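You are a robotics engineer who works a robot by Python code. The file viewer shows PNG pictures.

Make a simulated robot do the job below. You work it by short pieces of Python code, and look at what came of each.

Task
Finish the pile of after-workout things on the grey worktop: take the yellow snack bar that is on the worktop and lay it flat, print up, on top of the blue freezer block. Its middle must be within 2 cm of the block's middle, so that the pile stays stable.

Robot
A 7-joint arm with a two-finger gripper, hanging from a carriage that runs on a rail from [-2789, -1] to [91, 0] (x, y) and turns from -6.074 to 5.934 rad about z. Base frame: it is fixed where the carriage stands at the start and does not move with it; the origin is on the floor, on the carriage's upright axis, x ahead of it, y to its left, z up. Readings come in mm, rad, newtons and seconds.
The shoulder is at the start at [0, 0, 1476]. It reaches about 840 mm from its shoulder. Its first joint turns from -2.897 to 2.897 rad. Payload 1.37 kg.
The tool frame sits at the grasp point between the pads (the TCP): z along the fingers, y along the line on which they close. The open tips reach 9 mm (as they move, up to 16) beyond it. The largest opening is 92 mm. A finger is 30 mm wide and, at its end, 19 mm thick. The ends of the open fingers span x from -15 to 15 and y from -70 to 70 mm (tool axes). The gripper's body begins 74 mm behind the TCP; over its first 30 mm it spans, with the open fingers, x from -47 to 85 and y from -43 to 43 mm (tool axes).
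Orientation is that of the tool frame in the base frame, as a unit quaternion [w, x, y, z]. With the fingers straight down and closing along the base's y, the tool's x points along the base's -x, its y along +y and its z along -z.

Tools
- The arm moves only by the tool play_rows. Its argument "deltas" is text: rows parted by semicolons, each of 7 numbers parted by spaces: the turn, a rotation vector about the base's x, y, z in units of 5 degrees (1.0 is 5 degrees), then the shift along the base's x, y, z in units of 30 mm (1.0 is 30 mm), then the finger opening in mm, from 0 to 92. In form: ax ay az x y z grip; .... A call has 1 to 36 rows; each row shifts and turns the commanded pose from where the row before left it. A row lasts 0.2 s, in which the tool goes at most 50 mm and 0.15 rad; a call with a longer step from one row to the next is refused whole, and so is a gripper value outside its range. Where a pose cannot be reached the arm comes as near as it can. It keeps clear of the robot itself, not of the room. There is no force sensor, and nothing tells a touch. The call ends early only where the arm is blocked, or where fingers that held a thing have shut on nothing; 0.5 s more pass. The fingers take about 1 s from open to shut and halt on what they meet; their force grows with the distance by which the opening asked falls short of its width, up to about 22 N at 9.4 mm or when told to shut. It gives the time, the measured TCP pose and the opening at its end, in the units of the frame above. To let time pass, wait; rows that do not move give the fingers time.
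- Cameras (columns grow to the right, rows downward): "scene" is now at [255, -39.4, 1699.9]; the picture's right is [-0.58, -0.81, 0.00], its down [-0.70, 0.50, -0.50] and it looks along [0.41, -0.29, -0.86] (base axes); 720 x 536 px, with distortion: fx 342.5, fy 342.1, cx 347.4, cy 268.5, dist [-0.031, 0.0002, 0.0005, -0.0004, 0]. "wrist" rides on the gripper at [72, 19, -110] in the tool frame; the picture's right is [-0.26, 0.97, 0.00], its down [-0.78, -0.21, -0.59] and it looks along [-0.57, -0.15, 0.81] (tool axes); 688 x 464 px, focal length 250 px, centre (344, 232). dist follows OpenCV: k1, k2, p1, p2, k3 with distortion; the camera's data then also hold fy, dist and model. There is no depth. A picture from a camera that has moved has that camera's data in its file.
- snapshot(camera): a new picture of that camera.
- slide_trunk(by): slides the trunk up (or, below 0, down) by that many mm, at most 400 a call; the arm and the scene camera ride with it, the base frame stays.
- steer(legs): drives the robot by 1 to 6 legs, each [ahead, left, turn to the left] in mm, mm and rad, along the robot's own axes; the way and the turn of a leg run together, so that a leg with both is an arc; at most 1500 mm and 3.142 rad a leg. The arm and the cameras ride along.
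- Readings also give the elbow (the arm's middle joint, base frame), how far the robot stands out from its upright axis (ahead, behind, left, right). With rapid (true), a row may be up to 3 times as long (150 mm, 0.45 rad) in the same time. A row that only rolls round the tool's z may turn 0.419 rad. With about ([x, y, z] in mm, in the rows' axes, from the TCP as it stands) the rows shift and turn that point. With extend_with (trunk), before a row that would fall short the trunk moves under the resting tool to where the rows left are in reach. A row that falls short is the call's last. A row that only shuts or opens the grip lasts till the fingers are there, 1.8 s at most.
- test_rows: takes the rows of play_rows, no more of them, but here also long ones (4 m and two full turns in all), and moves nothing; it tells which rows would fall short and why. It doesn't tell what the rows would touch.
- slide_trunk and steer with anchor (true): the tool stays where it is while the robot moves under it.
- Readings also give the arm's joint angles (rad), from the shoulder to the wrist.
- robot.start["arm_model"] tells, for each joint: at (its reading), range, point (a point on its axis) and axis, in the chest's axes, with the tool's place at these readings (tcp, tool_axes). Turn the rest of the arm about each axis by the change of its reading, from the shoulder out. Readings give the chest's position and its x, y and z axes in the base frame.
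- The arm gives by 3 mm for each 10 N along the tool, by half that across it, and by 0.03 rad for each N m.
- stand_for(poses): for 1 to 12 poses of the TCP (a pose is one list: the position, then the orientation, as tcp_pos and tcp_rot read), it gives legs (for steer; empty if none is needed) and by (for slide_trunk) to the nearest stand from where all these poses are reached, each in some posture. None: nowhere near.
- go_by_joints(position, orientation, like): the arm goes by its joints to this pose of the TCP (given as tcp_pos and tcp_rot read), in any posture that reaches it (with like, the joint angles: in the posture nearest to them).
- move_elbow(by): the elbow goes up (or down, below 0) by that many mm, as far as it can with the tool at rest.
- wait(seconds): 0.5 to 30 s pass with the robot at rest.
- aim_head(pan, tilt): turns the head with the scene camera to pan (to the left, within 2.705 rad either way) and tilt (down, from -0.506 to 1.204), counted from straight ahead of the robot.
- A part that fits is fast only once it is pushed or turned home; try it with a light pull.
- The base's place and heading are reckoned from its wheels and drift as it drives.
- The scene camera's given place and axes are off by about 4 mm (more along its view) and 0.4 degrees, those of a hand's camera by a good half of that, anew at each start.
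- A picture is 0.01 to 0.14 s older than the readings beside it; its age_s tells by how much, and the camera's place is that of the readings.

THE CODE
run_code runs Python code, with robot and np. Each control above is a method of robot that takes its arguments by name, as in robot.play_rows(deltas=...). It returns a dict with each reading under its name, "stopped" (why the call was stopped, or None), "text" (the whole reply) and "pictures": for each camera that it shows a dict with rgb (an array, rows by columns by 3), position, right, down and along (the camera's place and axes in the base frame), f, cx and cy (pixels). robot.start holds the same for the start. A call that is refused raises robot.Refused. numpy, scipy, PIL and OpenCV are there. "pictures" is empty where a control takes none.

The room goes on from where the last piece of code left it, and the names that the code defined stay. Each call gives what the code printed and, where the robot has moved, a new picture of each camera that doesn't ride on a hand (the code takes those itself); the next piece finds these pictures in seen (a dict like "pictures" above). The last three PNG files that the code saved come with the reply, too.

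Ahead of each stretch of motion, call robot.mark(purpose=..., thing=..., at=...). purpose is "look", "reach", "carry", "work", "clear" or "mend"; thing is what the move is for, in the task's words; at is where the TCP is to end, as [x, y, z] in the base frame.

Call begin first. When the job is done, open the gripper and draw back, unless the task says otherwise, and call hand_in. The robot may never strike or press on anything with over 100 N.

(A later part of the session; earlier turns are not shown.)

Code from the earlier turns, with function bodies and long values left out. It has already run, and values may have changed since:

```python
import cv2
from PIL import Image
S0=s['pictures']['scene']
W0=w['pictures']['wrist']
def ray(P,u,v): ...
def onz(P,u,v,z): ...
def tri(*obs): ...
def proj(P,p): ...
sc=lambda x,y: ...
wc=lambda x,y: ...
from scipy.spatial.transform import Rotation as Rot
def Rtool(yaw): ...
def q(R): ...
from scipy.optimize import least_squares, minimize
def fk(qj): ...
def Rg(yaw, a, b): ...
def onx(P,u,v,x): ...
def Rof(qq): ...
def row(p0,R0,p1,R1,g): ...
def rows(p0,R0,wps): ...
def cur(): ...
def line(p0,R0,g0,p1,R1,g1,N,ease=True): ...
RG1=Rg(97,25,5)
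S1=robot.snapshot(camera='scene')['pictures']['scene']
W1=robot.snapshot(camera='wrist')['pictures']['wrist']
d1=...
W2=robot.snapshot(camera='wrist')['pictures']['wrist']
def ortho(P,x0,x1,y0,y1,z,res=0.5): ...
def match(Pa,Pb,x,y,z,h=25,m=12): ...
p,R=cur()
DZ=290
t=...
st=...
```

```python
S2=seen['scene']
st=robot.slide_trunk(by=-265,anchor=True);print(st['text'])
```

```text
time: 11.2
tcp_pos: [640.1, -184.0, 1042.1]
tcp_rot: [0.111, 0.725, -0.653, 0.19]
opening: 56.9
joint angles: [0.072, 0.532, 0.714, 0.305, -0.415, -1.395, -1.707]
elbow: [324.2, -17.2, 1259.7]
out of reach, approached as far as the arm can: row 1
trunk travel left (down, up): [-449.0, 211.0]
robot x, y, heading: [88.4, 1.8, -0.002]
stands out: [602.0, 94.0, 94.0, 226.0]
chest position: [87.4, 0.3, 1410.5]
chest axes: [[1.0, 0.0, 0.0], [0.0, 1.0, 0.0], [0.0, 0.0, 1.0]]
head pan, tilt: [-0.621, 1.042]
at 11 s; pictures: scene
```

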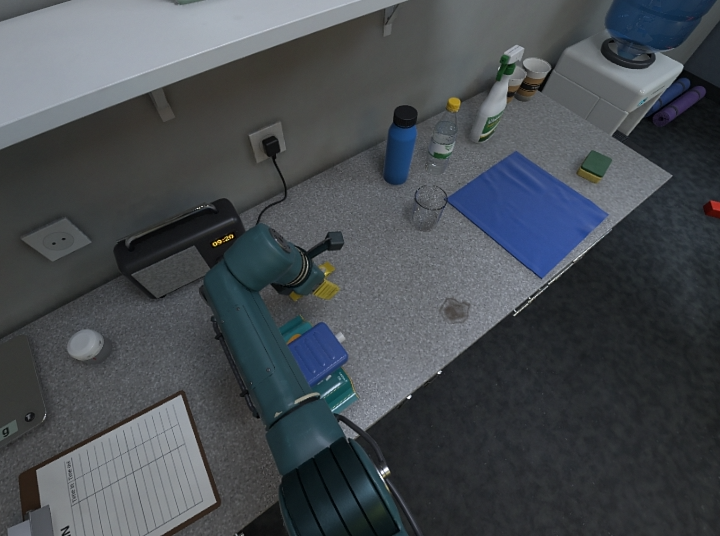

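```python
S3=seen['scene'];W3=robot.snapshot(camera='wrist')['pictures']['wrist']
p,R=cur()
for b in (3,5,8):
  for dz in (60,90,120,150,180):
    print(b,dz,robot.test_rows(deltas=rows(p,R,[([692,-182,975+dz],Rg(97,25,b),52),([701,-190,928+dz],Rg(97,25,b),50)]))['text'][:110])
# bundle adjustment
def adj(P,x):
    Q=dict(P);M=np.stack([P['right'],P['down'],P['along']],1)
    Q['position']=P['position']+M@x[:3];M2=M@Rot.from_rotvec(np.radians(x[3:6])).as_matrix()
    Q['right'],Q['down'],Q['along']=M2.T;return Q
def mpx(Pa,Pb,x,y,z,h=25,m=14,s=2):
    hp=lambda I:(lambda g:cv2.GaussianBlur(g,(0,0),s)-cv2.GaussianBlur(g,(0,0),5*s))(I.astype('f4').mean(2))
    A=hp(ortho(Pa,x-h,x+h,y-h,y+h,z));B=hp(ortho(Pb,x-h-m,x+h+m,y-h-m,y+h+m,z))
    r=cv2.matchTemplate(B,A,cv2.TM_CCOEFF_NORMED);i,j=np.unravel_index(r.argmax(),r.shape)
    return float(r.max()),proj(Pb,[x+m-i*.5,y+m-j*.5,z])
CAM=dict(W0=W0,W1=W1,W2=W2,W3=W3,S0=S0,S1=S1,S2=S2,S3=S3)
def inside(P,p):
    u_,v_=proj(P,p);return 15<u_<P['rgb'].shape[1]-15 and 15<v_<P['rgb'].shape[0]-15
def tracks(ref,xs,ys):
    T=[]
    for x in xs:
      for y in ys:
        if not inside(CAM[ref],[x,y,912]):continue
        o={ref:proj(CAM[ref],[x,y,912])}
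        pa=ortho(CAM[ref],x-25,x+25,y-25,y+25,912).astype('f4')
        g=cv2.GaussianBlur(pa,(0,0),6)
        if np.ptp(g,axis=2).max()>22 or np.ptp(g.mean(2))>45: continue
        for k,P in CAM.items():
            if k==ref or not inside(P,[x,y,912]):continue
            c,px=mpx(CAM[ref],P,x,y,912)
            if c>0.5:o[k]=px
        if len(o)>=3:T.append(o)
    return T
TT=tracks('W2',range(420,900,50),range(-480,0,50))+tracks('W1',range(420,800,60),range(-600,200,60));print(len(TT),{k:sum(k in t for t in TT) for k in CAM})
def BA(TT):
    names=list(CAM)
    def cams(x): return {k:adj(adj(CAM[k],x[:6] if k[0]=='W' else x[6:12]),x[13+6*i:19+6*i]) for i,k in enumerate(names)}
    def res(x):
        C=cams(x);r=[x[:3]/2.2,x[3:6]/.22,x[6:9]/4,x[9:12]/.4,(x[13:].reshape(-1,6)/[.7,.7,.7,.12,.12,.12]).ravel()]
        for t in TT:
            ps=np.array([onz(C[k],*px,x[12])[:2] for k,px in t.items()]);r.append(((ps-ps.mean(0))/.5).ravel())
        return np.concatenate(r)
    x=np.zeros(13+6*len(names));x[12]=912
    s=least_squares(res,x,loss='soft_l1',f_scale=2,max_nfev=15)
    cov=np.linalg.inv(s.jac.T@s.jac)
    print(s.x[:13].round(2),np.sqrt(np.diag(cov))[:13].round(2),np.sqrt(np.mean(s.fun**2)));print(s.x[13:].reshape(-1,6).round(2))
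    return s.x,cams(s.x)
X,C=BA(TT)
```

```text
3 60 would fall short: row 1, 2 (row 1: the arm is stretched; short by 5.0 mm and 0.0 rad; the last pose is in reac
3 90 would fall short: row 2 (row 2: the arm is stretched; short by 37.0 mm and 0.0 rad; the last pose is in reach 
3 120 would fall short: row 2 (row 2: the arm is stretched; short by 23.0 mm and 0.0 rad; the last pose is in reach 
3 150 would fall short: row 2 (row 2: the arm is stretched; short by 7.0 mm and 0.0 rad; another posture of the arm 
3 180 every row is in reach
5 60 would fall short: row 2 (row 2: the arm is stretched; short by 43.0 mm and 0.0 rad; the last pose is in reach 
5 90 would fall short: row 2 (row 2: the arm is stretched; short by 25.0 mm and 0.0 rad; the last pose is in reach 
5 120 would fall short: row 2 (row 2: the arm is stretched; short by 8.0 mm and 0.0 rad; another posture of the arm 
5 150 every row is in reach
5 180 every row is in reach
8 60 would fall short: row 2 (row 2: the arm is stretched; short by 25.0 mm and 0.0 rad; the last pose is in reach 
8 90 would fall short: row 2 (row 2: the arm is stretched; short by 6.0 mm and 0.0 rad; another posture of the arm 
8 120 every row is in reach
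8 150 every row is in reach
8 180 every row is in reach
74 {'W0': 65, 'W1': 72, 'W2': 41, 'W3': 41, 'S0': 56, 'S1': 49, 'S2': 60, 'S3': 58}
[ 5.800e-01  1.160e+00  4.500e-01  0.000e+00 -2.100e-01 -1.200e-01
  1.250e+00 -2.440e+00  6.300e-01 -2.000e-01  3.000e-01 -5.000e-02
  9.134e+02] [0.84 0.98 1.86 0.07 0.09 0.15 1.27 1.38 2.22 0.11 0.12 0.17 2.27] 0.2933577398004576
[[-0.24 -0.25  0.3  -0.12 -0.02 -0.07]
 [ 0.21  0.22 -0.12 -0.05  0.02 -0.01]
 [-0.18  0.07  0.12  0.1  -0.02  0.04]
 [ 0.28  0.07 -0.24  0.06 -0.03  0.  ]
 [ 0.14 -0.17 -0.02 -0.01  0.01  0.  ]
 [ 0.01 -0.01 -0.16 -0.    0.   -0.  ]
 [-0.08  0.21  0.01  0.01  0.01 -0.  ]
 [-0.03 -0.1   0.2  -0.01  0.01 -0.  ]]
at 11 s; pictures: scene
```

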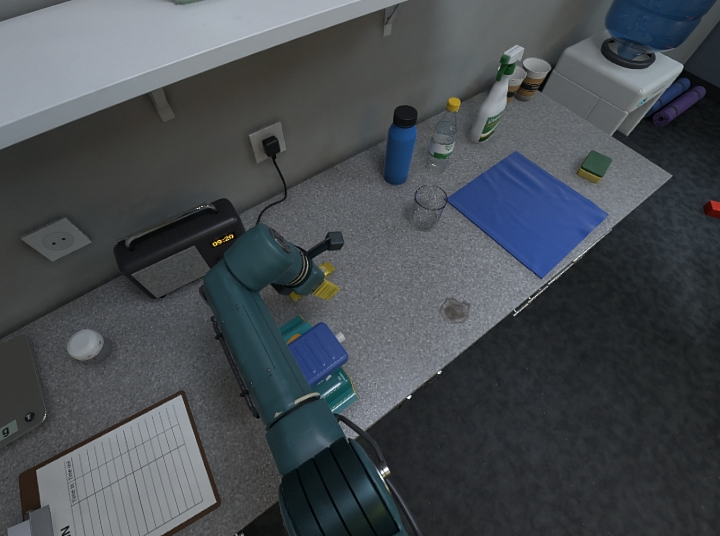

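```python
st=robot.slide_trunk(by=-190,anchor=True);print(st['text'])
def o2w(P,x1,y1,z,res,c,r): return proj(P,[x1-r*res,y1-c*res,z])
ob=lambda k,c,r:(C[k],*o2w(CAM[k],760,-110,925,.25,c%680,r%400))
print('logo',tri(ob('W2',475,218),ob('W1',1148,200),ob('S0',461,584),ob('S1',1141,590)))
print('O',tri(ob('W2',223,263),ob('W1',898,246),ob('S0',211,629),ob('S1',890,635)))
print('far r',tri(ob('W2',593,156),ob('S0',577,533),ob('S1',1255,535)))
print('near r',tri(ob('W2',607,272),ob('W1',1283,283),ob('S0',591,649),ob('S1',1270,651)))
print('near l',tri(ob('W2',116,335),ob('S0',92,718),ob('S1',772,717)))
print('far l',tri(ob('W2',102,218),ob('S0',76,598),ob('S1',757,599)))
ok=lambda k,c,r:(C[k],*o2w(CAM[k],610,40,998,1/3,c%690,r%450))
print('cap',tri(ok('W2',610,231),ok('W1',1295,262),ok('S0',585,692),ok('S1',1277,692)))
for z in (1002,1008):
    Image.fromarray(np.vstack([np.hstack([ortho(C[k],460,610,-190,40,z,1/3) for k in PP]) for PP in (('W2','W1'),('S0','S1'))])).point(lambda v:min(255,int(v*1.6))).save('o%d.png'%z)
```

```text
time: 14.7
tcp_pos: [640.0, -185.1, 1043.5]
tcp_rot: [0.111, 0.725, -0.653, 0.19]
opening: 56.9
joint angles: [0.072, 0.541, 0.791, 0.4, -0.408, -1.557, -1.777]
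elbow: [324.0, -16.9, 1212.0]
out of reach, approached as far as the arm can: row 1
trunk travel left (down, up): [-385.0, 275.0]
robot x, y, heading: [88.4, 1.8, -0.002]
stands out: [602.0, 94.0, 94.0, 226.0]
chest position: [89.0, -0.3, 1345.8]
chest axes: [[1.0, 0.0, 0.0], [0.0, 1.0, 0.0], [0.0, 0.0, 1.0]]
head pan, tilt: [-0.621, 1.042]
logo (array([ 703.6, -227.6,  934.1]), [0.9, 0.6, 0.4, 0.5])
O (array([ 693.3, -166.3,  932.6]), [0.9, 0.6, 0.4, 0.7])
far r (array([ 720.3, -257.4,  928.3]), [0.6, 0.7, 0.2])
near r (array([ 694.2, -262.5,  922.2]), [0.9, 0.5, 0.8, 0.4])
near l (array([ 677.4, -137.9,  923.1]), [0.1, 0.3, 0.3])
far l (array([ 707.2, -134.1,  922.8]), [0.1, 0.0, 0.1])
cap (array([ 529.2, -160.9,  988.7]), [0.7, 0.1, 0.3, 0.8])
at 15 s; pictures: scene, o1002.png, o1008.png
```

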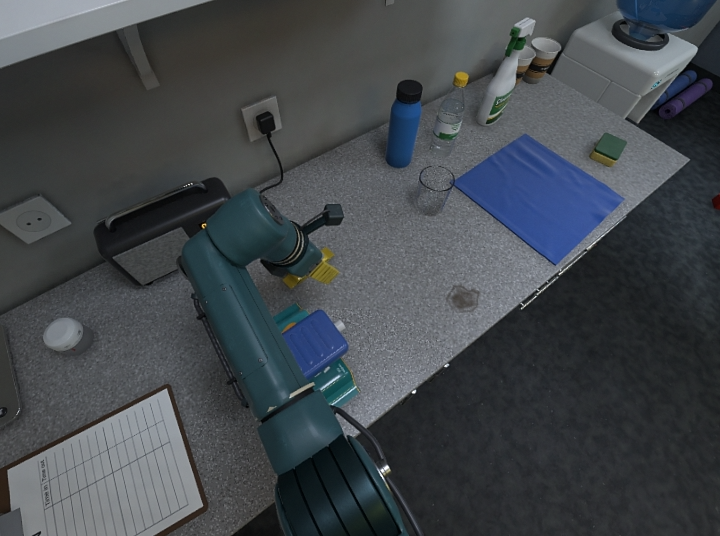

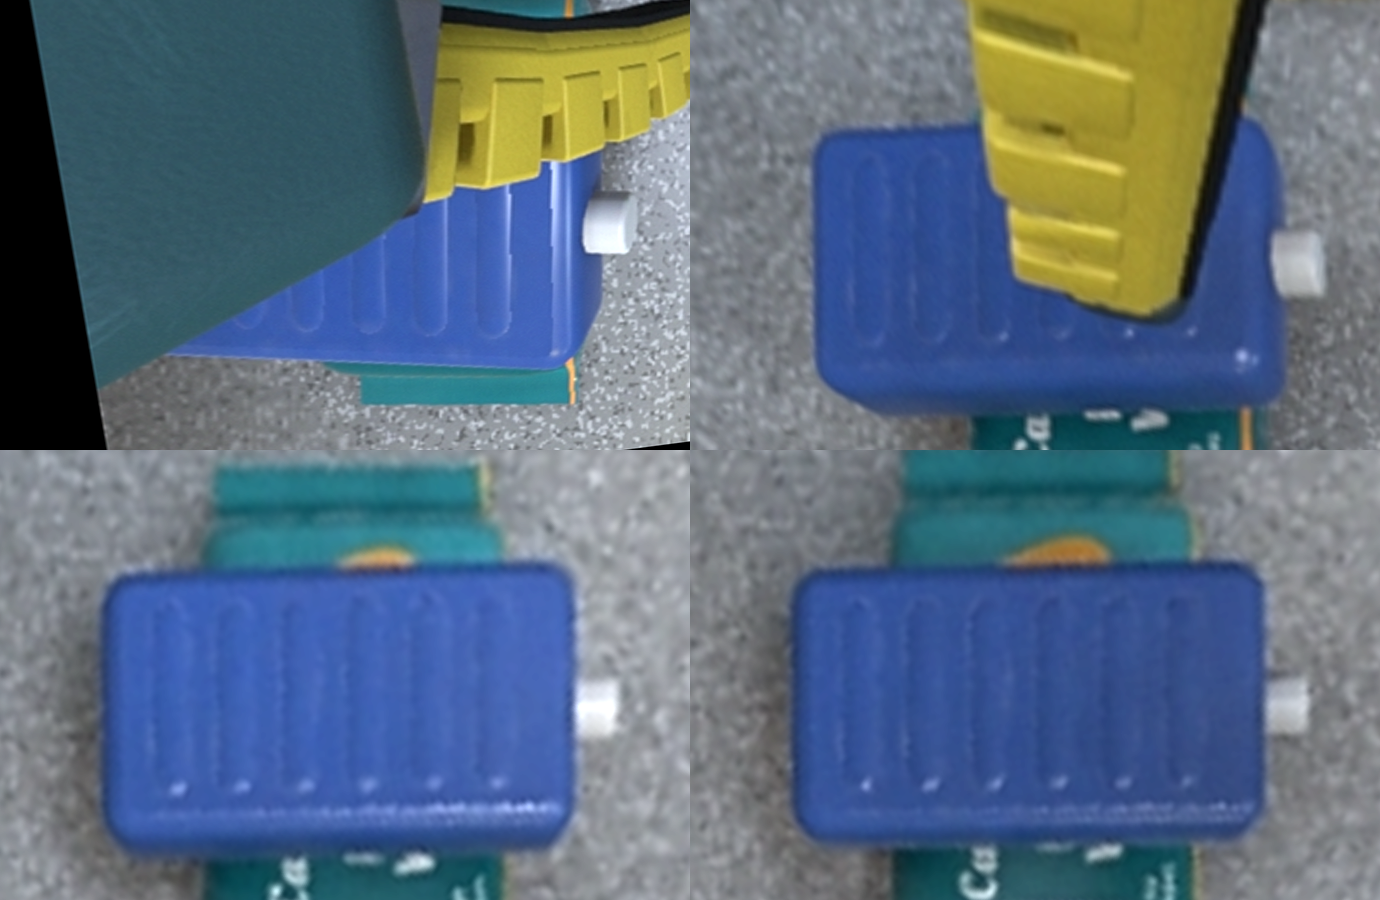

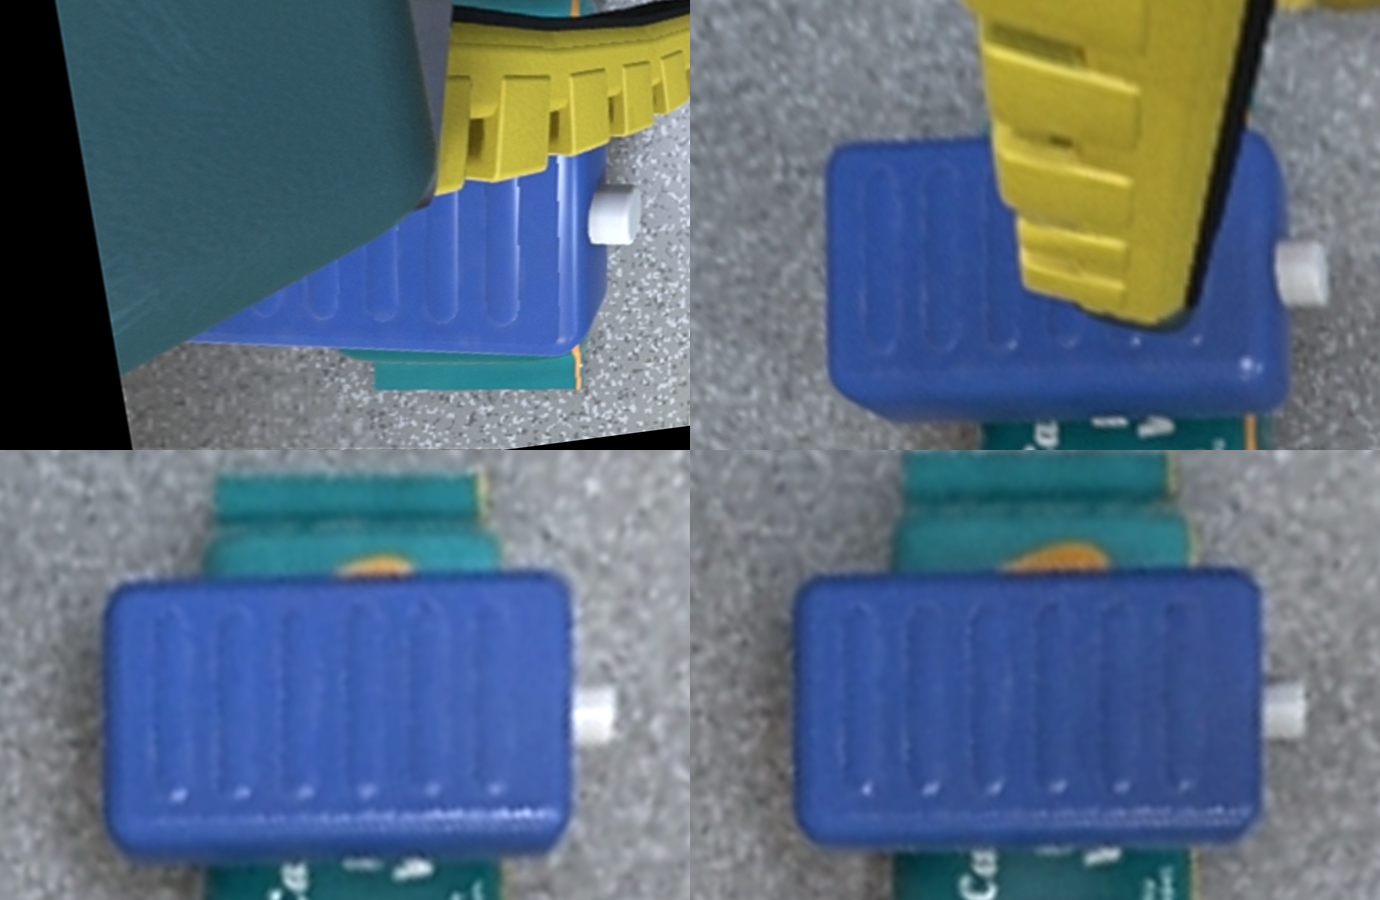

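```python
S4=robot.snapshot(camera='scene')['pictures']['scene'];W4=robot.snapshot(camera='wrist')['pictures']['wrist']
p,R=cur()
aS=lambda P:adj(P,X[6:12]);aW=lambda P:adj(P,X[:6])
def zoom(P,box,k,polys=(),name='z.png',gain=1.5):
    x0,y0,x1,y1=box
    I=cv2.resize(P['rgb'][y0:y1,x0:x1],None,fx=k,fy=k,interpolation=cv2.INTER_CUBIC);I=(255*(I/255.)**(1/gain)).astype('u1')
    for poly,col in polys:
        pts=np.array([(proj(P,a)-[x0,y0]+.5)*k-.5 for a in poly]).round().astype('i4');cv2.polylines(I,[pts],False,col,1)
    Image.fromarray(I).save(name)
def fing(p,R,g,L=14): return [([p+R.apply([x,s*g/2,z]) for x,z in [(15,0),(15,L),(-15,L),(-15,0),(15,0)]],(255,0,0)) for s in (1,-1)]
zoom(aS(S4),(270,225,360,305),11,fing(p,R,56.9),'z1.png')
zoom(aW(W4),(230,140,470,300),5,fing(p,R,56.9),'z2.png',2)
for b in (3,4,5,6):
  for dz in (95,110):
    print(b,dz,robot.test_rows(deltas=rows(p,R,[([699.5,-194,950+dz],Rg(97,25,b),52),([699.5,-194,931+dz],Rg(97,25,b),50)]))['text'][:110])
```

```text
3 95 every row is in reach
3 110 every row is in reach
4 95 every row is in reach
4 110 every row is in reach
5 95 every row is in reach
5 110 every row is in reach
6 95 every row is in reach
6 110 every row is in reach
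at 15 s; pictures: scene, z1.png, z2.png
```

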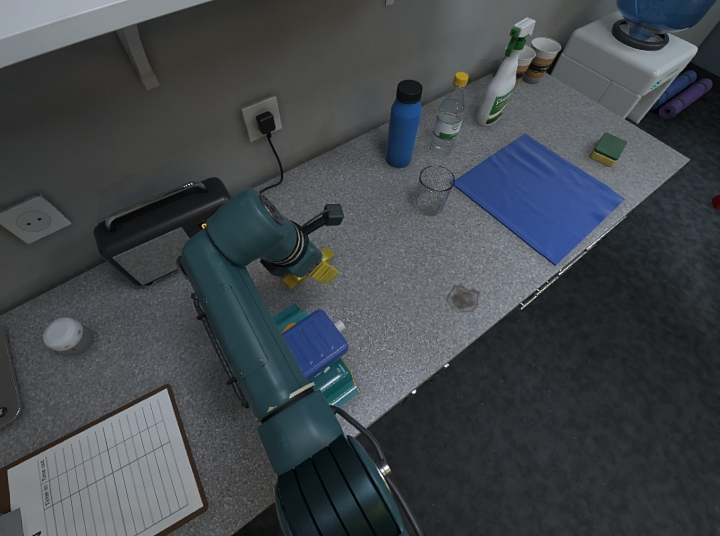

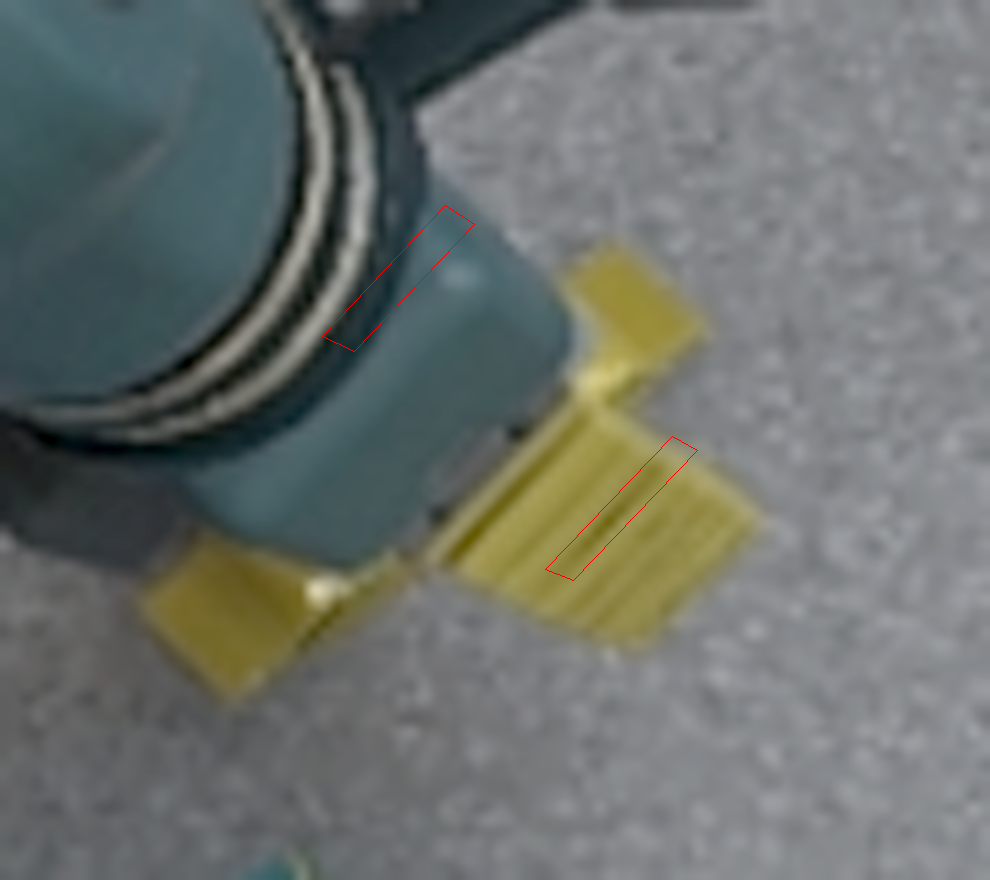

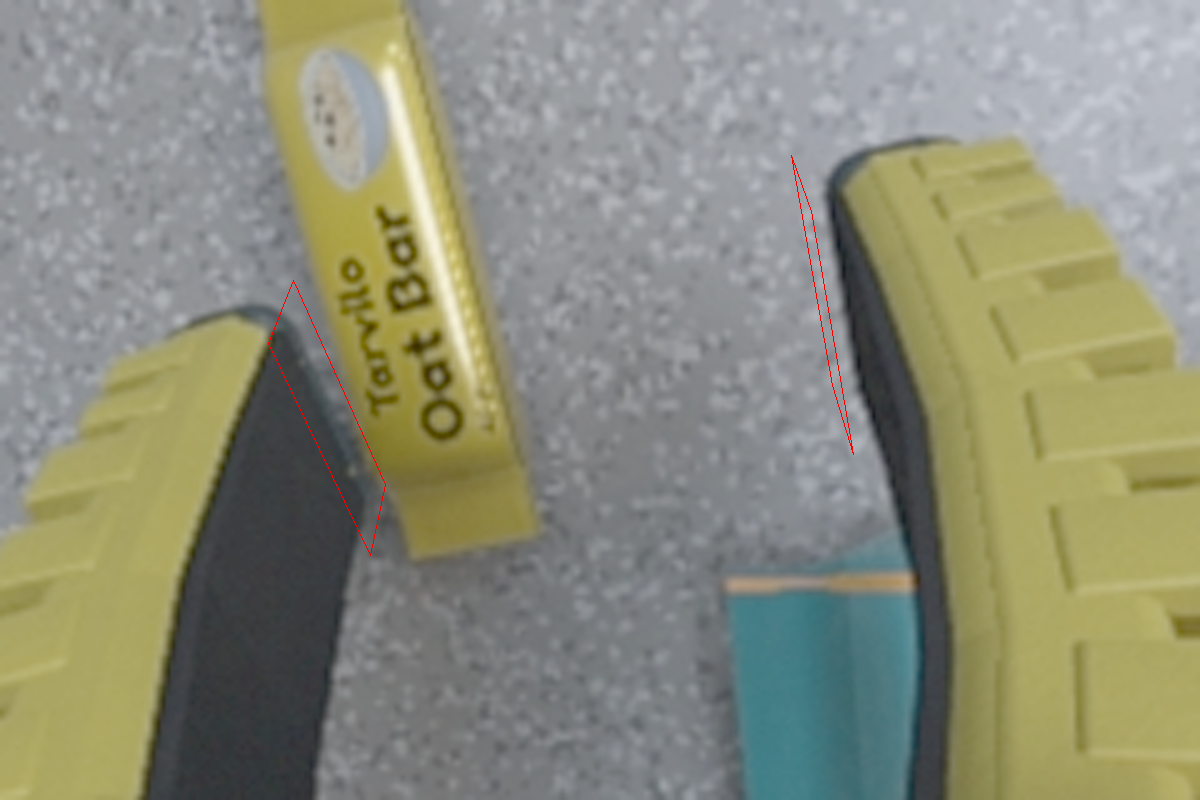

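```python
RG2=Rg(97,25,3.5)
robot.mark(purpose='reach',thing='yellow snack bar',at=[700,-195,934])
st=robot.play_rows(deltas=rows(p,R,line(p,R,56,[699.5,-195,1044],RG2,56,5)));print(st['text'])
p,R=cur()
if st['stopped'] is None and np.linalg.norm(p-[699.5,-195,1044])<5:
    st=robot.slide_trunk(by=-(p[2]-951));print(st['text'])
p,R=cur()
S5=robot.snapshot(camera='scene')['pictures']['scene'];W5=robot.snapshot(camera='wrist')['pictures']['wrist']
barpoly=[[721.5,-258.5,923],[693,-262.5,923],[677.4,-137.9,923],[707.2,-134.1,923],[721.5,-258.5,923]]
zoom(aW(W5),(190,50,500,330),4,fing(p,R,56.9)+[(barpoly,(0,255,0))],'z2.png',1.5)
```

```text
time: 16.5
tcp_pos: [700.5, -193.6, 1044.6]
tcp_rot: [0.119, 0.726, -0.653, 0.182]
opening: 56.9
joint angles: [0.082, 1.208, 0.094, 0.176, -0.424, -1.344, -1.689]
elbow: [391.8, -25.8, 1283.4]
joints allow a turn about the tool's z of: [4.712, -1.222]
trunk travel left (down, up): [-385.0, 275.0]
robot x, y, heading: [88.4, 1.8, -0.002]
stands out: [662.0, 94.0, 94.0, 236.0]
chest position: [89.0, -0.3, 1345.8]
chest axes: [[1.0, 0.0, 0.0], [0.0, 1.0, 0.0], [0.0, 0.0, 1.0]]
head pan, tilt: [-0.621, 1.042]
time: 18.1
tcp_pos: [700.7, -196.2, 952.3]
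tcp_rot: [0.119, 0.725, -0.653, 0.183]
opening: 56.9
joint angles: [0.082, 1.208, 0.086, 0.19, -0.422, -1.347, -1.691]
elbow: [390.2, -25.9, 1190.3]
trunk travel left (down, up): [-292.0, 368.0]
robot x, y, heading: [88.4, 1.8, -0.002]
stands out: [662.0, 94.0, 94.0, 236.0]
chest position: [86.7, -0.5, 1254.0]
chest axes: [[1.0, 0.0, 0.0], [0.0, 1.0, 0.0], [0.0, 0.0, 1.0]]
head pan, tilt: [-0.621, 1.042]
at 18 s; pictures: scene, z2.png
```

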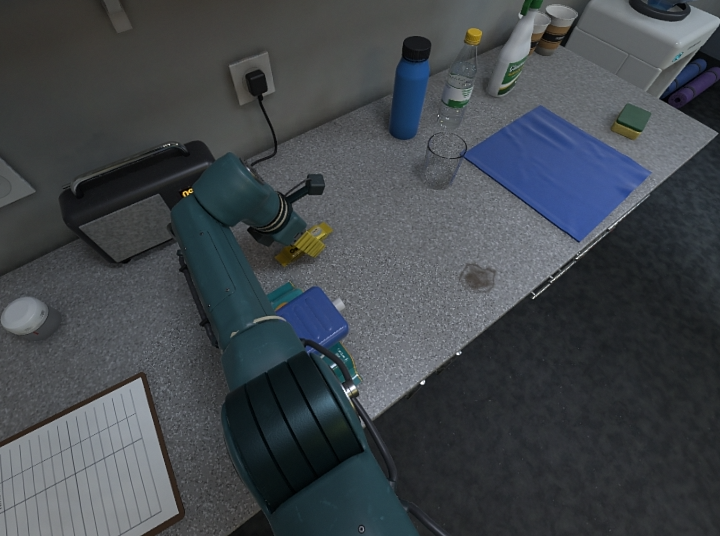

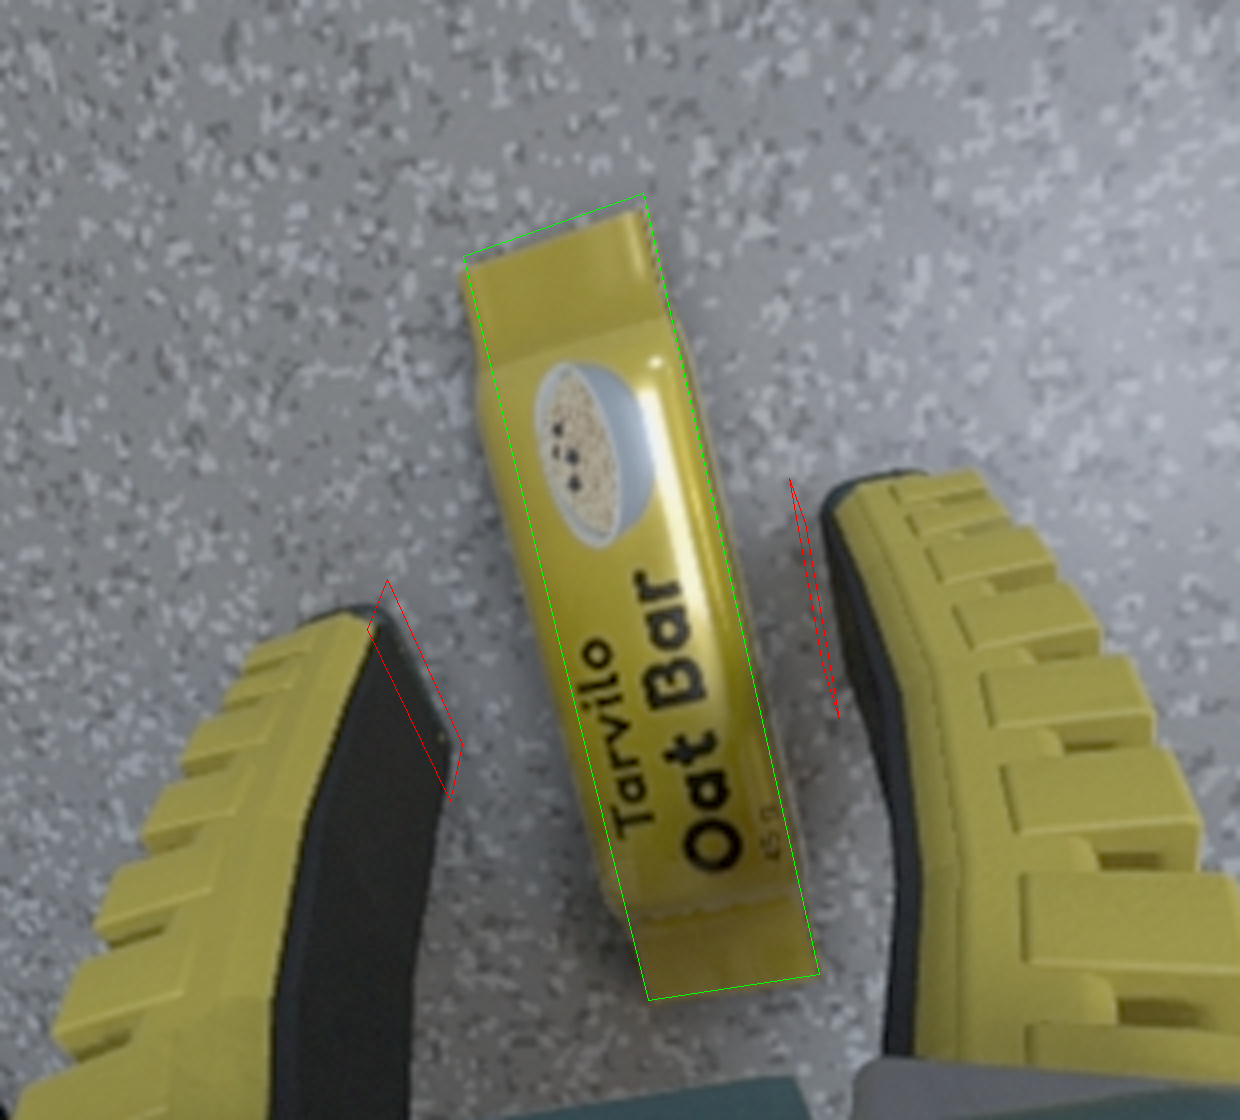

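```python
CAM.update(W4=W4,W5=W5,S4=S4,S5=S5)
TT=tracks('W2',range(420,900,50),range(-480,0,50))+tracks('W1',range(420,800,80),range(-600,200,80));print(len(TT),{k:sum(k in t for t in TT) for k in CAM})
X,C=BA(TT)
zc=lambda x,y:(190+(x+.5)/4-.5,50+(y+.5)/4-.5)
print('O',tri(ob('W2',223,263),ob('W1',898,246),ob('S0',211,629),ob('S1',890,635),(C['W5'],*zc(714,849))))
print('logo',tri(ob('W2',475,218),ob('W1',1148,200),ob('S0',461,584),ob('S1',1141,590),(C['W5'],*zc(595,453))))
for z in (922,923,924):
    B=np.array([onz(C['W5'],*zc(*a),z) for a in [(459,270),(642,209),(820,978),(648,998)]]);print(z,B.round(1).tolist(),B.mean(0))
d2=rows(p,R,line(p,R,56,[700,-197,934],RG2,50,3));print(robot.test_rows(deltas=d2)['text'])
```

```text
53 {'W0': 45, 'W1': 50, 'W2': 32, 'W3': 32, 'S0': 39, 'S1': 32, 'S2': 42, 'S3': 42, 'W4': 33, 'W5': 11, 'S4': 40, 'S5': 40}
[ 4.8000e-01  9.7000e-01  5.1000e-01 -0.0000e+00 -2.1000e-01 -9.0000e-02
  1.6400e+00 -3.4200e+00  4.0000e-01 -2.7000e-01  2.7000e-01  0.0000e+00
  9.1308e+02] [0.73 0.93 1.85 0.07 0.08 0.15 1.05 1.17 2.07 0.09 0.1  0.16 2.04] 0.289270325725984
[[-0.22 -0.24  0.22 -0.09  0.   -0.05]
 [ 0.2   0.23 -0.18 -0.03  0.05  0.01]
 [ 0.06  0.12  0.21  0.06 -0.01  0.03]
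 [ 0.46  0.11 -0.17  0.02 -0.02  0.  ]
 [ 0.07 -0.03 -0.19 -0.01  0.01  0.  ]
 [-0.04  0.14 -0.15  0.    0.01 -0.01]
 [ 0.02  0.27  0.04  0.    0.   -0.  ]
 [-0.11 -0.03  0.18 -0.01  0.01 -0.  ]
 [-0.29  0.18  0.59  0.   -0.03 -0.  ]
 [-0.14 -0.31 -0.62  0.04 -0.04 -0.02]
 [-0.01 -0.16 -0.01 -0.01  0.    0.  ]
 [ 0.13 -0.29  0.15 -0.   -0.01  0.01]]
O (array([ 692.2, -166. ,  934.2]), [0.7, 1.0, 0.6, 1.0, 0.7])
logo (array([ 703. , -227.3,  934.6]), [0.7, 0.8, 0.4, 0.6, 0.5])
922 [[723.1, -257.8, 922.0], [693.7, -261.5, 922.0], [677.6, -137.2, 922.0], [707.7, -134.4, 922.0]] [ 700.5237218  -197.70655833  922.        ]
923 [[722.8, -257.5, 923.0], [693.6, -261.2, 923.0], [677.6, -137.7, 923.0], [707.5, -134.9, 923.0]] [ 700.35726844 -197.82232973  923.        ]
924 [[722.5, -257.3, 924.0], [693.5, -261.0, 924.0], [677.6, -138.2, 924.0], [707.3, -135.4, 924.0]] [ 700.19081508 -197.93810113  924.        ]
every row is in reach
at 18 s; pictures: scene
```

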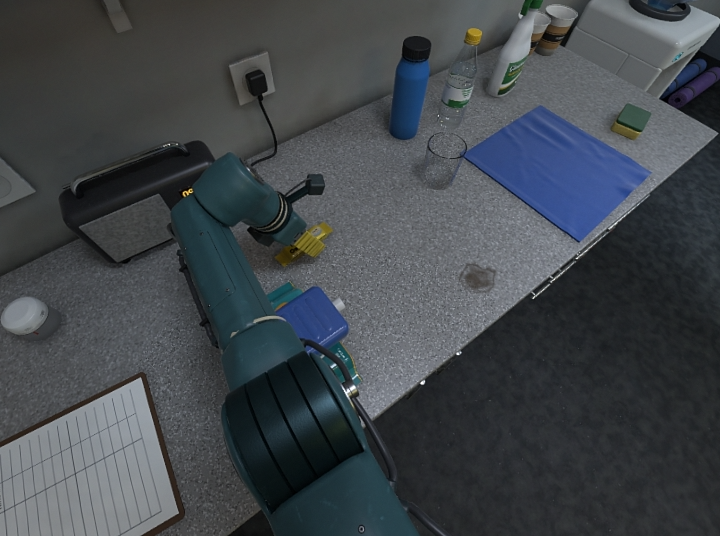

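```python
st=robot.play_rows(deltas=d2+'; 0 0 0 0 0 0 25');print(st['text'])
p,R=cur();pg,Rgr=p.copy(),R
W6=robot.snapshot(camera='wrist')['pictures']['wrist']
barpoly=[[722.8,-257.5,923],[693.6,-261.2,923],[677.6,-137.7,923],[707.5,-134.9,923],[722.8,-257.5,923]]
zoom(aW(W6),(190,50,500,330),4,[(barpoly,(0,255,0))],'z2.png',1.5)
from scipy.interpolate import PchipInterpolator
def spline(keys,N):
    # keys: (t,pos,R,grip)
    ts=[k[0] for k in keys];Rb=keys[0][2]
    V=np.array([[*k[1],*(k[2]*Rb.inv()).as_rotvec(),k[3]] for k in keys],float);f=PchipInterpolator(ts,V)
    return [(v[:3],Rot.from_rotvec(v[3:6])*Rb,v[6]) for v in f(np.linspace(ts[0],ts[-1],N+1)[1:])]
RP=Rot.from_euler('z',-6,degrees=True)*R
keys=[(0,p,R,25),(2,p+[-2,0,35],R,25),(5,[675,-185,1035],R,25),(8,[610,-140,1056],Rot.from_euler('z',-3,degrees=True)*R,25),(12,[532,-76,1052],RP,25),(14,[528,-73,1040],RP,25)]
d3=rows(p,R,spline(keys,14));print(robot.test_rows(deltas=d3+'; 0 0 0 0 0 -0.6 25; 0 0 0 0 0.5 1.3 55; 0 0 0 0 0.5 1.3 55;0 0 0 0 0.5 1.3 55')['text'])
```

```text
time: 19.8
tcp_pos: [698.3, -195.2, 933.8]
tcp_rot: [0.119, 0.726, -0.653, 0.182]
opening: 30.5
joint angles: [0.084, 1.244, 0.0, 0.197, -0.428, -1.311, -1.676]
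elbow: [392.6, -26.0, 1182.4]
joints allow a turn about the tool's z of: [4.712, -1.222]
trunk travel left (down, up): [-292.0, 368.0]
robot x, y, heading: [88.4, 1.8, -0.002]
stands out: [651.0, 94.0, 94.0, 237.0]
chest position: [89.2, 0.2, 1250.5]
chest axes: [[1.0, 0.0, 0.0], [0.0, 1.0, 0.0], [0.0, 0.0, 1.0]]
head pan, tilt: [-0.621, 1.042]
would fall short: row 17, 18 (row 17: joint 3, 6 at its end (1 is at the shoulder); short by 20.0 mm and 0.0 rad; the last pose is in reach with the trunk moved by 100.0 mm; with extend_with the robot looks for a place from which the rows are in reach)
at 20 s; pictures: scene, z2.png
```

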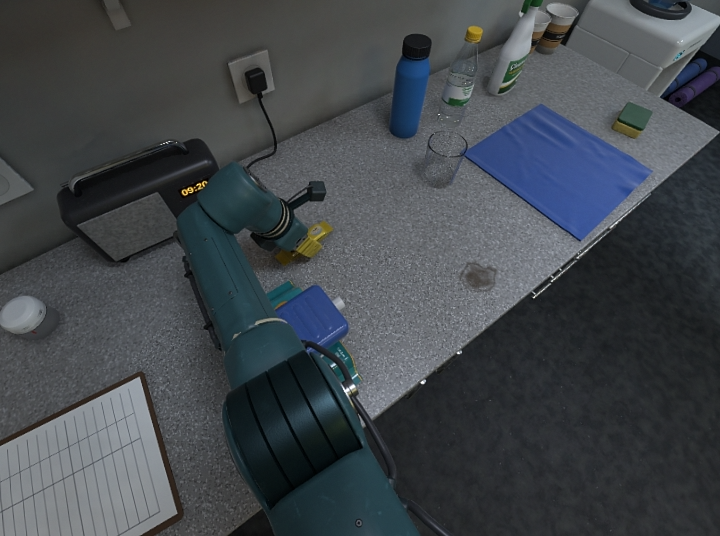

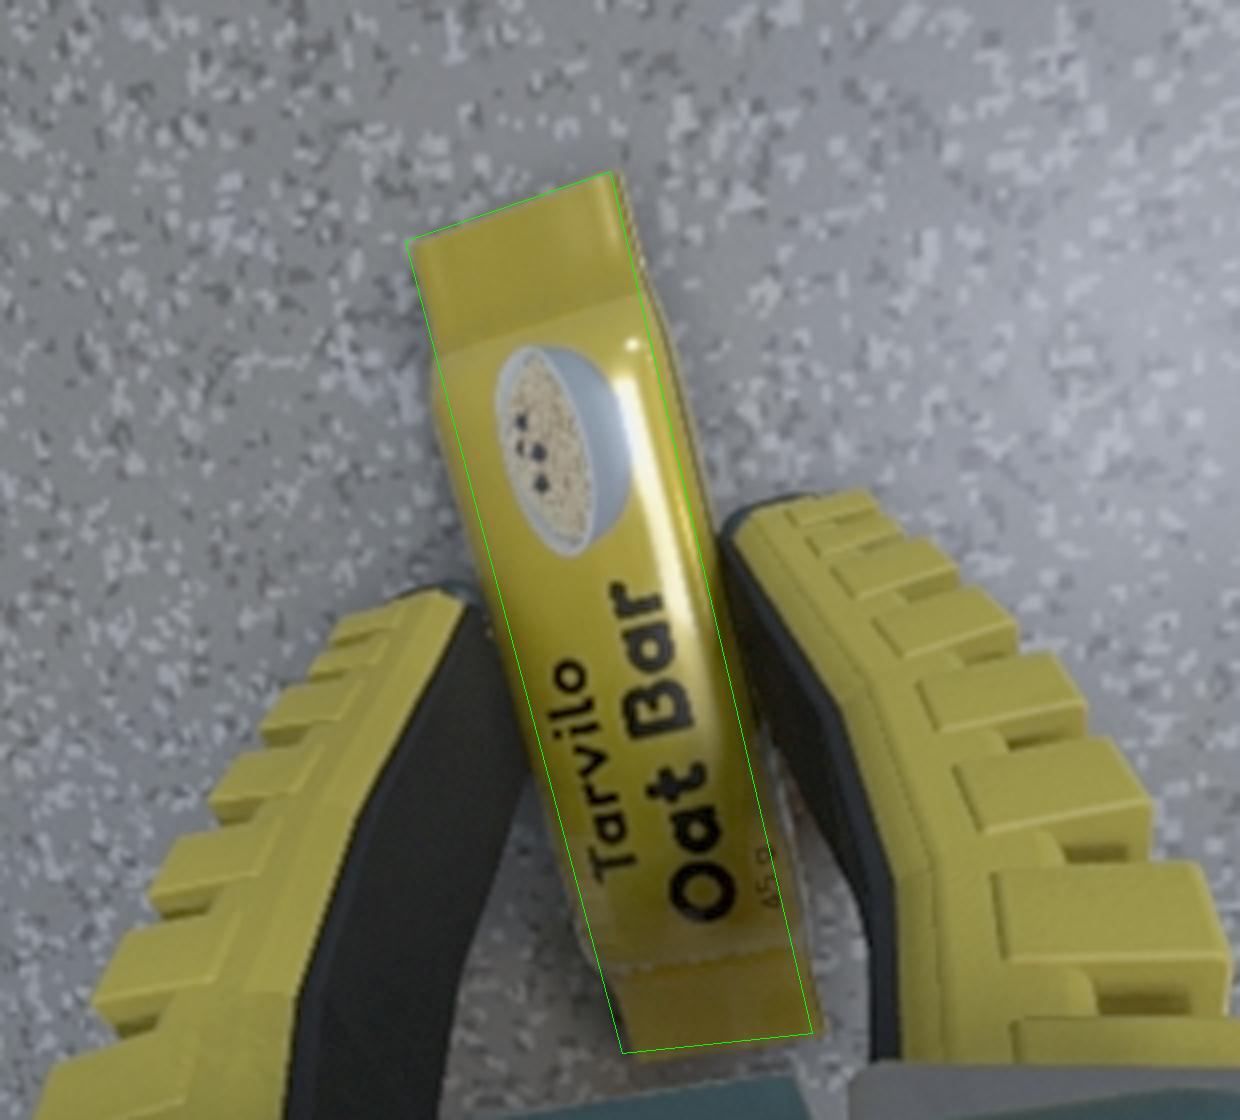

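```python
robot.mark(purpose='carry',thing='yellow snack bar',at=[527,-71,1023])
st=robot.slide_trunk(by=120);print(st['text'])
p,R=cur()
W7=robot.snapshot(camera='wrist')['pictures']['wrist'];S7=robot.snapshot(camera='scene')['pictures']['scene']
if st['stopped'] is None and st['opening']>28:
    wp=line(p,R,25,[527,-70.5,p[2]],RP,25,10)
    zs=np.interp(range(1,11),[0,6,7,8,9,10],[p[2],p[2],p[2]-2,p[2]-6,1043,1038])
    d3=rows(p,R,[(np.array([a[0],a[1],z]),b,g) for (a,b,g),z in zip(wp,zs)])
    t=robot.test_rows(deltas=d3)['text'];print(t)
    if t.startswith('every row'):
        st=robot.play_rows(deltas=d3);print(st['text'])
p,R=cur()
W8=robot.snapshot(camera='wrist')['pictures']['wrist'];S8=robot.snapshot(camera='scene')['pictures']['scene']
Image.fromarray(W8['rgb']).resize((1376,928),Image.LANCZOS).save('w8.png')
OO=[C['W2'],aW(W8),aW(W7),C['S1']]
oo=[ortho(P,460,610,-190,40,1002,1/3) for P in OO]
Image.fromarray(np.vstack([np.hstack(oo[:2]),np.hstack(oo[2:])])).point(lambda v:min(255,int(v*1.6))).save('o.png')
```

```text
time: 22.4
tcp_pos: [698.4, -196.2, 1052.1]
tcp_rot: [0.119, 0.726, -0.653, 0.182]
opening: 30.5
joint angles: [0.084, 1.239, 0.005, 0.194, -0.428, -1.309, -1.676]
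elbow: [395.0, -25.2, 1302.8]
trunk travel left (down, up): [-412.0, 248.0]
robot x, y, heading: [88.4, 1.8, -0.002]
stands out: [650.0, 94.0, 94.0, 237.0]
chest position: [86.6, 0.7, 1369.5]
chest axes: [[1.0, 0.0, -0.0001], [0.0, 1.0, 0.0], [0.0001, 0.0, 1.0]]
head pan, tilt: [-0.621, 1.042]
every row is in reach
time: 24.7
tcp_pos: [528.1, -71.9, 1038.3]
tcp_rot: [0.129, 0.692, -0.688, 0.174]
opening: 30.5
joint angles: [-0.178, 0.155, 0.595, 1.253, -0.476, -1.97, -1.595]
elbow: [242.0, 28.9, 1125.9]
joints allow a turn about the tool's z of: [4.538, -1.396]
trunk travel left (down, up): [-412.0, 248.0]
robot x, y, heading: [88.4, 1.8, -0.002]
stands out: [481.0, 94.0, 126.0, 136.0]
chest position: [86.8, 0.7, 1369.2]
chest axes: [[1.0, 0.0, 0.0], [0.0, 1.0, -0.0001], [0.0, 0.0001, 1.0]]
head pan, tilt: [-0.621, 1.042]
at 25 s; pictures: scene, w8.png, o.png
```

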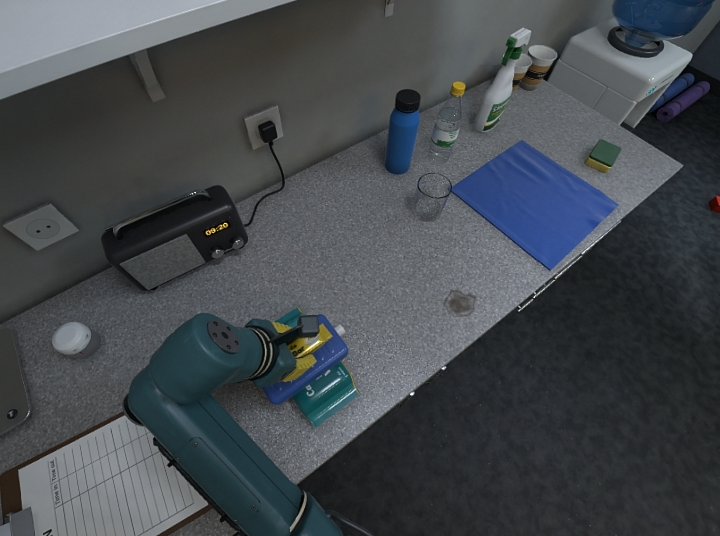

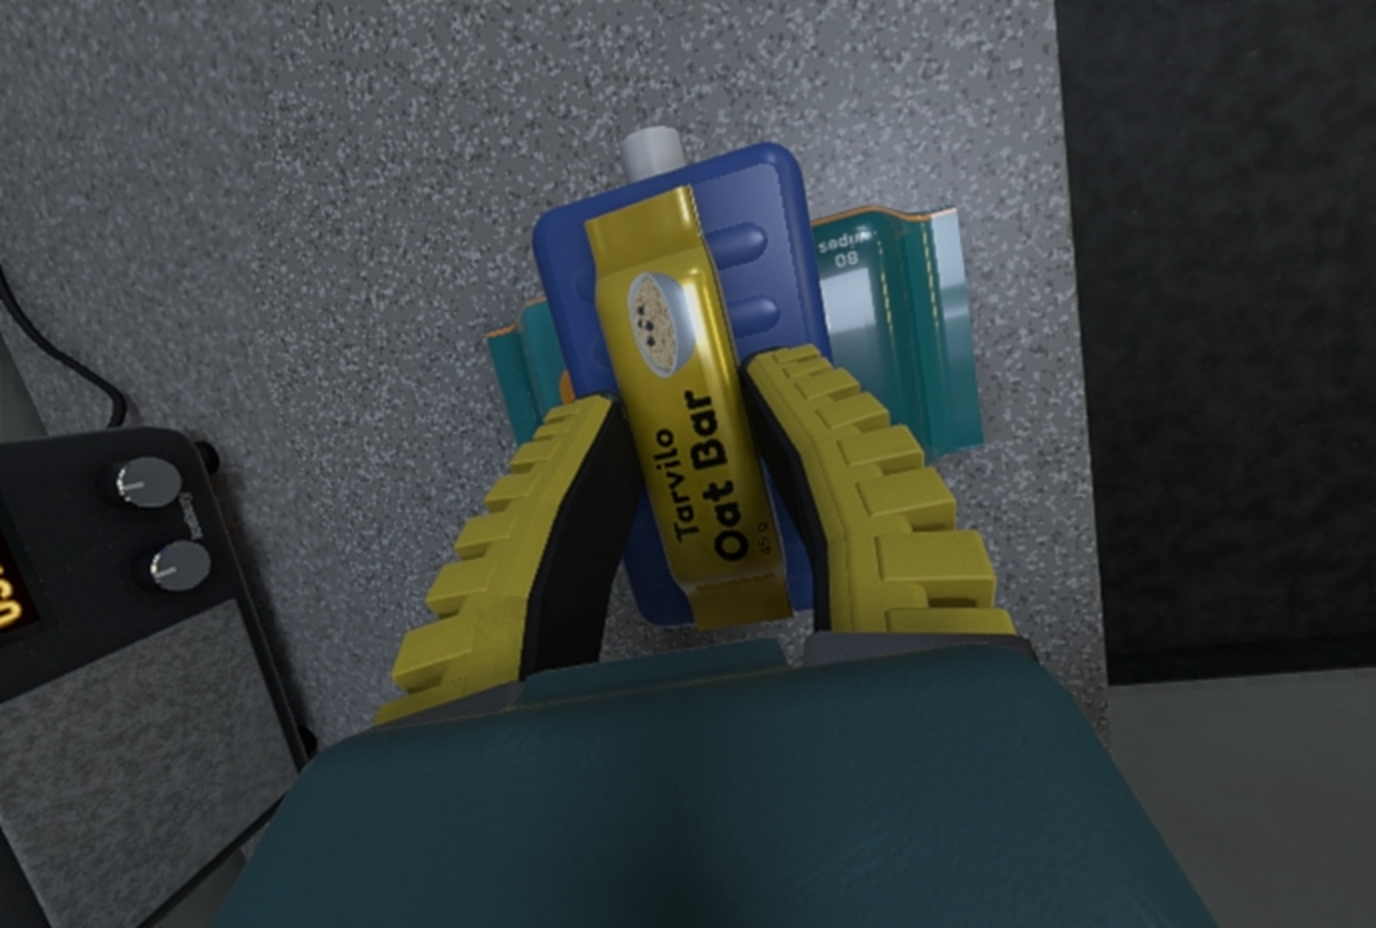

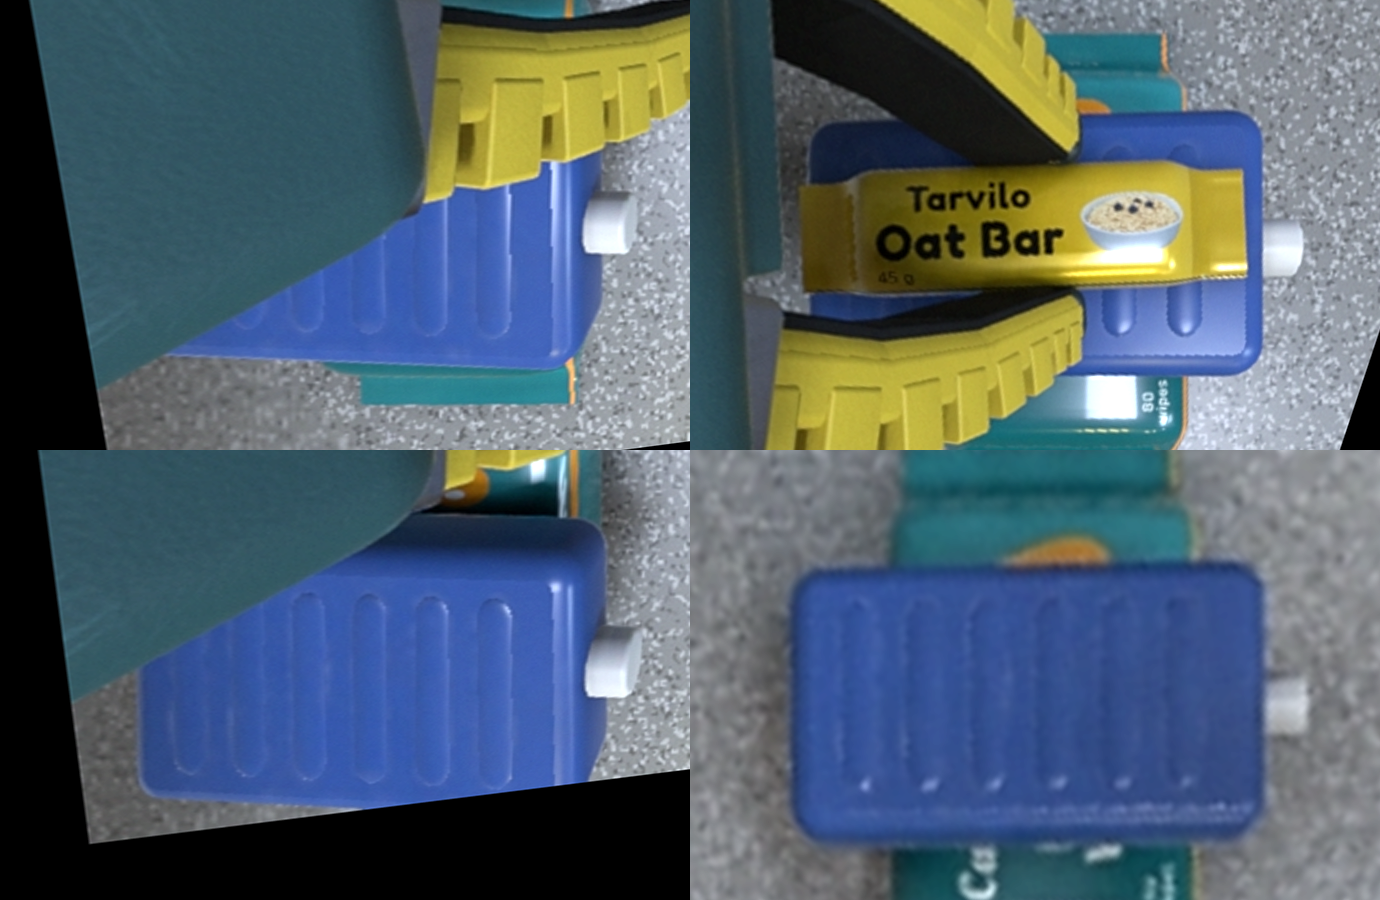

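```python
of=lambda i,c,r:(OO[i],*o2w(OO[i],610,40,1002,1/3,c%690,r%450))
print('r6 near',tri(of(0,493,338),of(1,1184,336),of(2,495,786)))
print('r5 near',tri(of(0,430,336),of(1,1120,337),of(2,431,784)))
print('r6 far',tri(of(1,1183,145),of(2,495,598)))
print('r5 far',tri(of(1,1121,147),of(2,431,595)))
print('r4 near',tri(of(0,368,335),of(2,369,782),of(3,1057,790)))
print('r3 near',tri(of(0,307,333),of(2,308,780),of(3,992,791)))
print('r2 near',tri(of(0,247,330),of(2,248,778),of(3,927,792)))
print('r1 near',tri(of(2,188,776),of(3,862,793)))
print('r3 far',tri(of(2,309,592),of(3,988,597)))
print('r4 far',tri(of(2,369,593),of(3,1053,596)))
def orthoT(P,x0,x1,y0,y1,z,sl,res):
    xs=np.arange(x1,x0,-res);ys=np.arange(y1,y0,-res)
    Xx,Y=np.meshgrid(xs,ys,indexing='ij');Q=np.stack([Xx,Y,z+sl*(Y+73)],-1)-P['position']
    c=Q@P['along'];a=Q@P['right']/c;b=Q@P['down']/c
    if 'dist' in P:
        k1,k2,p1,p2,k3=P['dist'];r2=a*a+b*b;f=1+k1*r2+k2*r2*r2
        a,b=a*f+2*p1*a*b+p2*(r2+2*a*a),b*f+p1*(r2+2*b*b)+2*p2*a*b
    return cv2.remap(P['rgb'],(P['cx']+P['f']*a).astype('f4'),(P['cy']+P.get('fy',P['f'])*b).astype('f4'),cv2.INTER_CUBIC)
oo=[orthoT(P,460,610,-190,40,1000,-0.04,1/3) for P in [C['W1'],aW(W8),aW(W7),aS(S7)]]
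Image.fromarray(np.vstack([np.hstack(oo[:2]),np.hstack(oo[2:])])).point(lambda v:min(255,int(v*1.6))).save('o.png')
B=np.array([onz(aW(W8),*wc(*a),p[2]-10.8) for a in [(583,221),(691,185),(793,615),(696,630)]]);print(B.round(1),B.mean(0))
Image.fromarray(np.hstack([W6['rgb'][70:330,260:430],W8['rgb'][70:330,260:430]])).resize((1360,1040),Image.LANCZOS).save('cmp.png')
```

```text
r6 near (array([ 497.9, -124.7, 1002.2]), [0.4, 0.2, 0.4])
r5 near (array([ 497.8, -103.2, 1001.4]), [0.2, 0.2, 0.2])
r6 far (array([ 561.2, -124.7, 1002.3]), [0.6, 0.6])
r5 far (array([ 561.3, -103.6, 1001.5]), [0.2, 0.2])
r4 near (array([ 497.4,  -81.9, 1000.4]), [0.3, 0.4, 0.6])
r3 near (array([497.2, -60.4, 999.3]), [0.3, 0.2, 0.4])
r2 near (array([497.1, -38.8, 998.1]), [0.4, 0.2, 0.3])
r1 near (array([496.7, -17.2, 997.1]), [0.1, 0.1])
r3 far (array([561.3, -59.9, 999.2]), [0.8, 0.8])
r4 far (array([ 561.6,  -81.4, 1000.4]), [0.4, 0.4])
[[ 545.7 -136.  1027.5]
 [ 514.9 -136.7 1027.5]
 [ 510.7  -12.5 1027.5]
 [ 541.5  -11.1 1027.5]] [ 528.20843893  -74.059518   1027.5       ]
at 25 s; pictures: o.png, cmp.png
```

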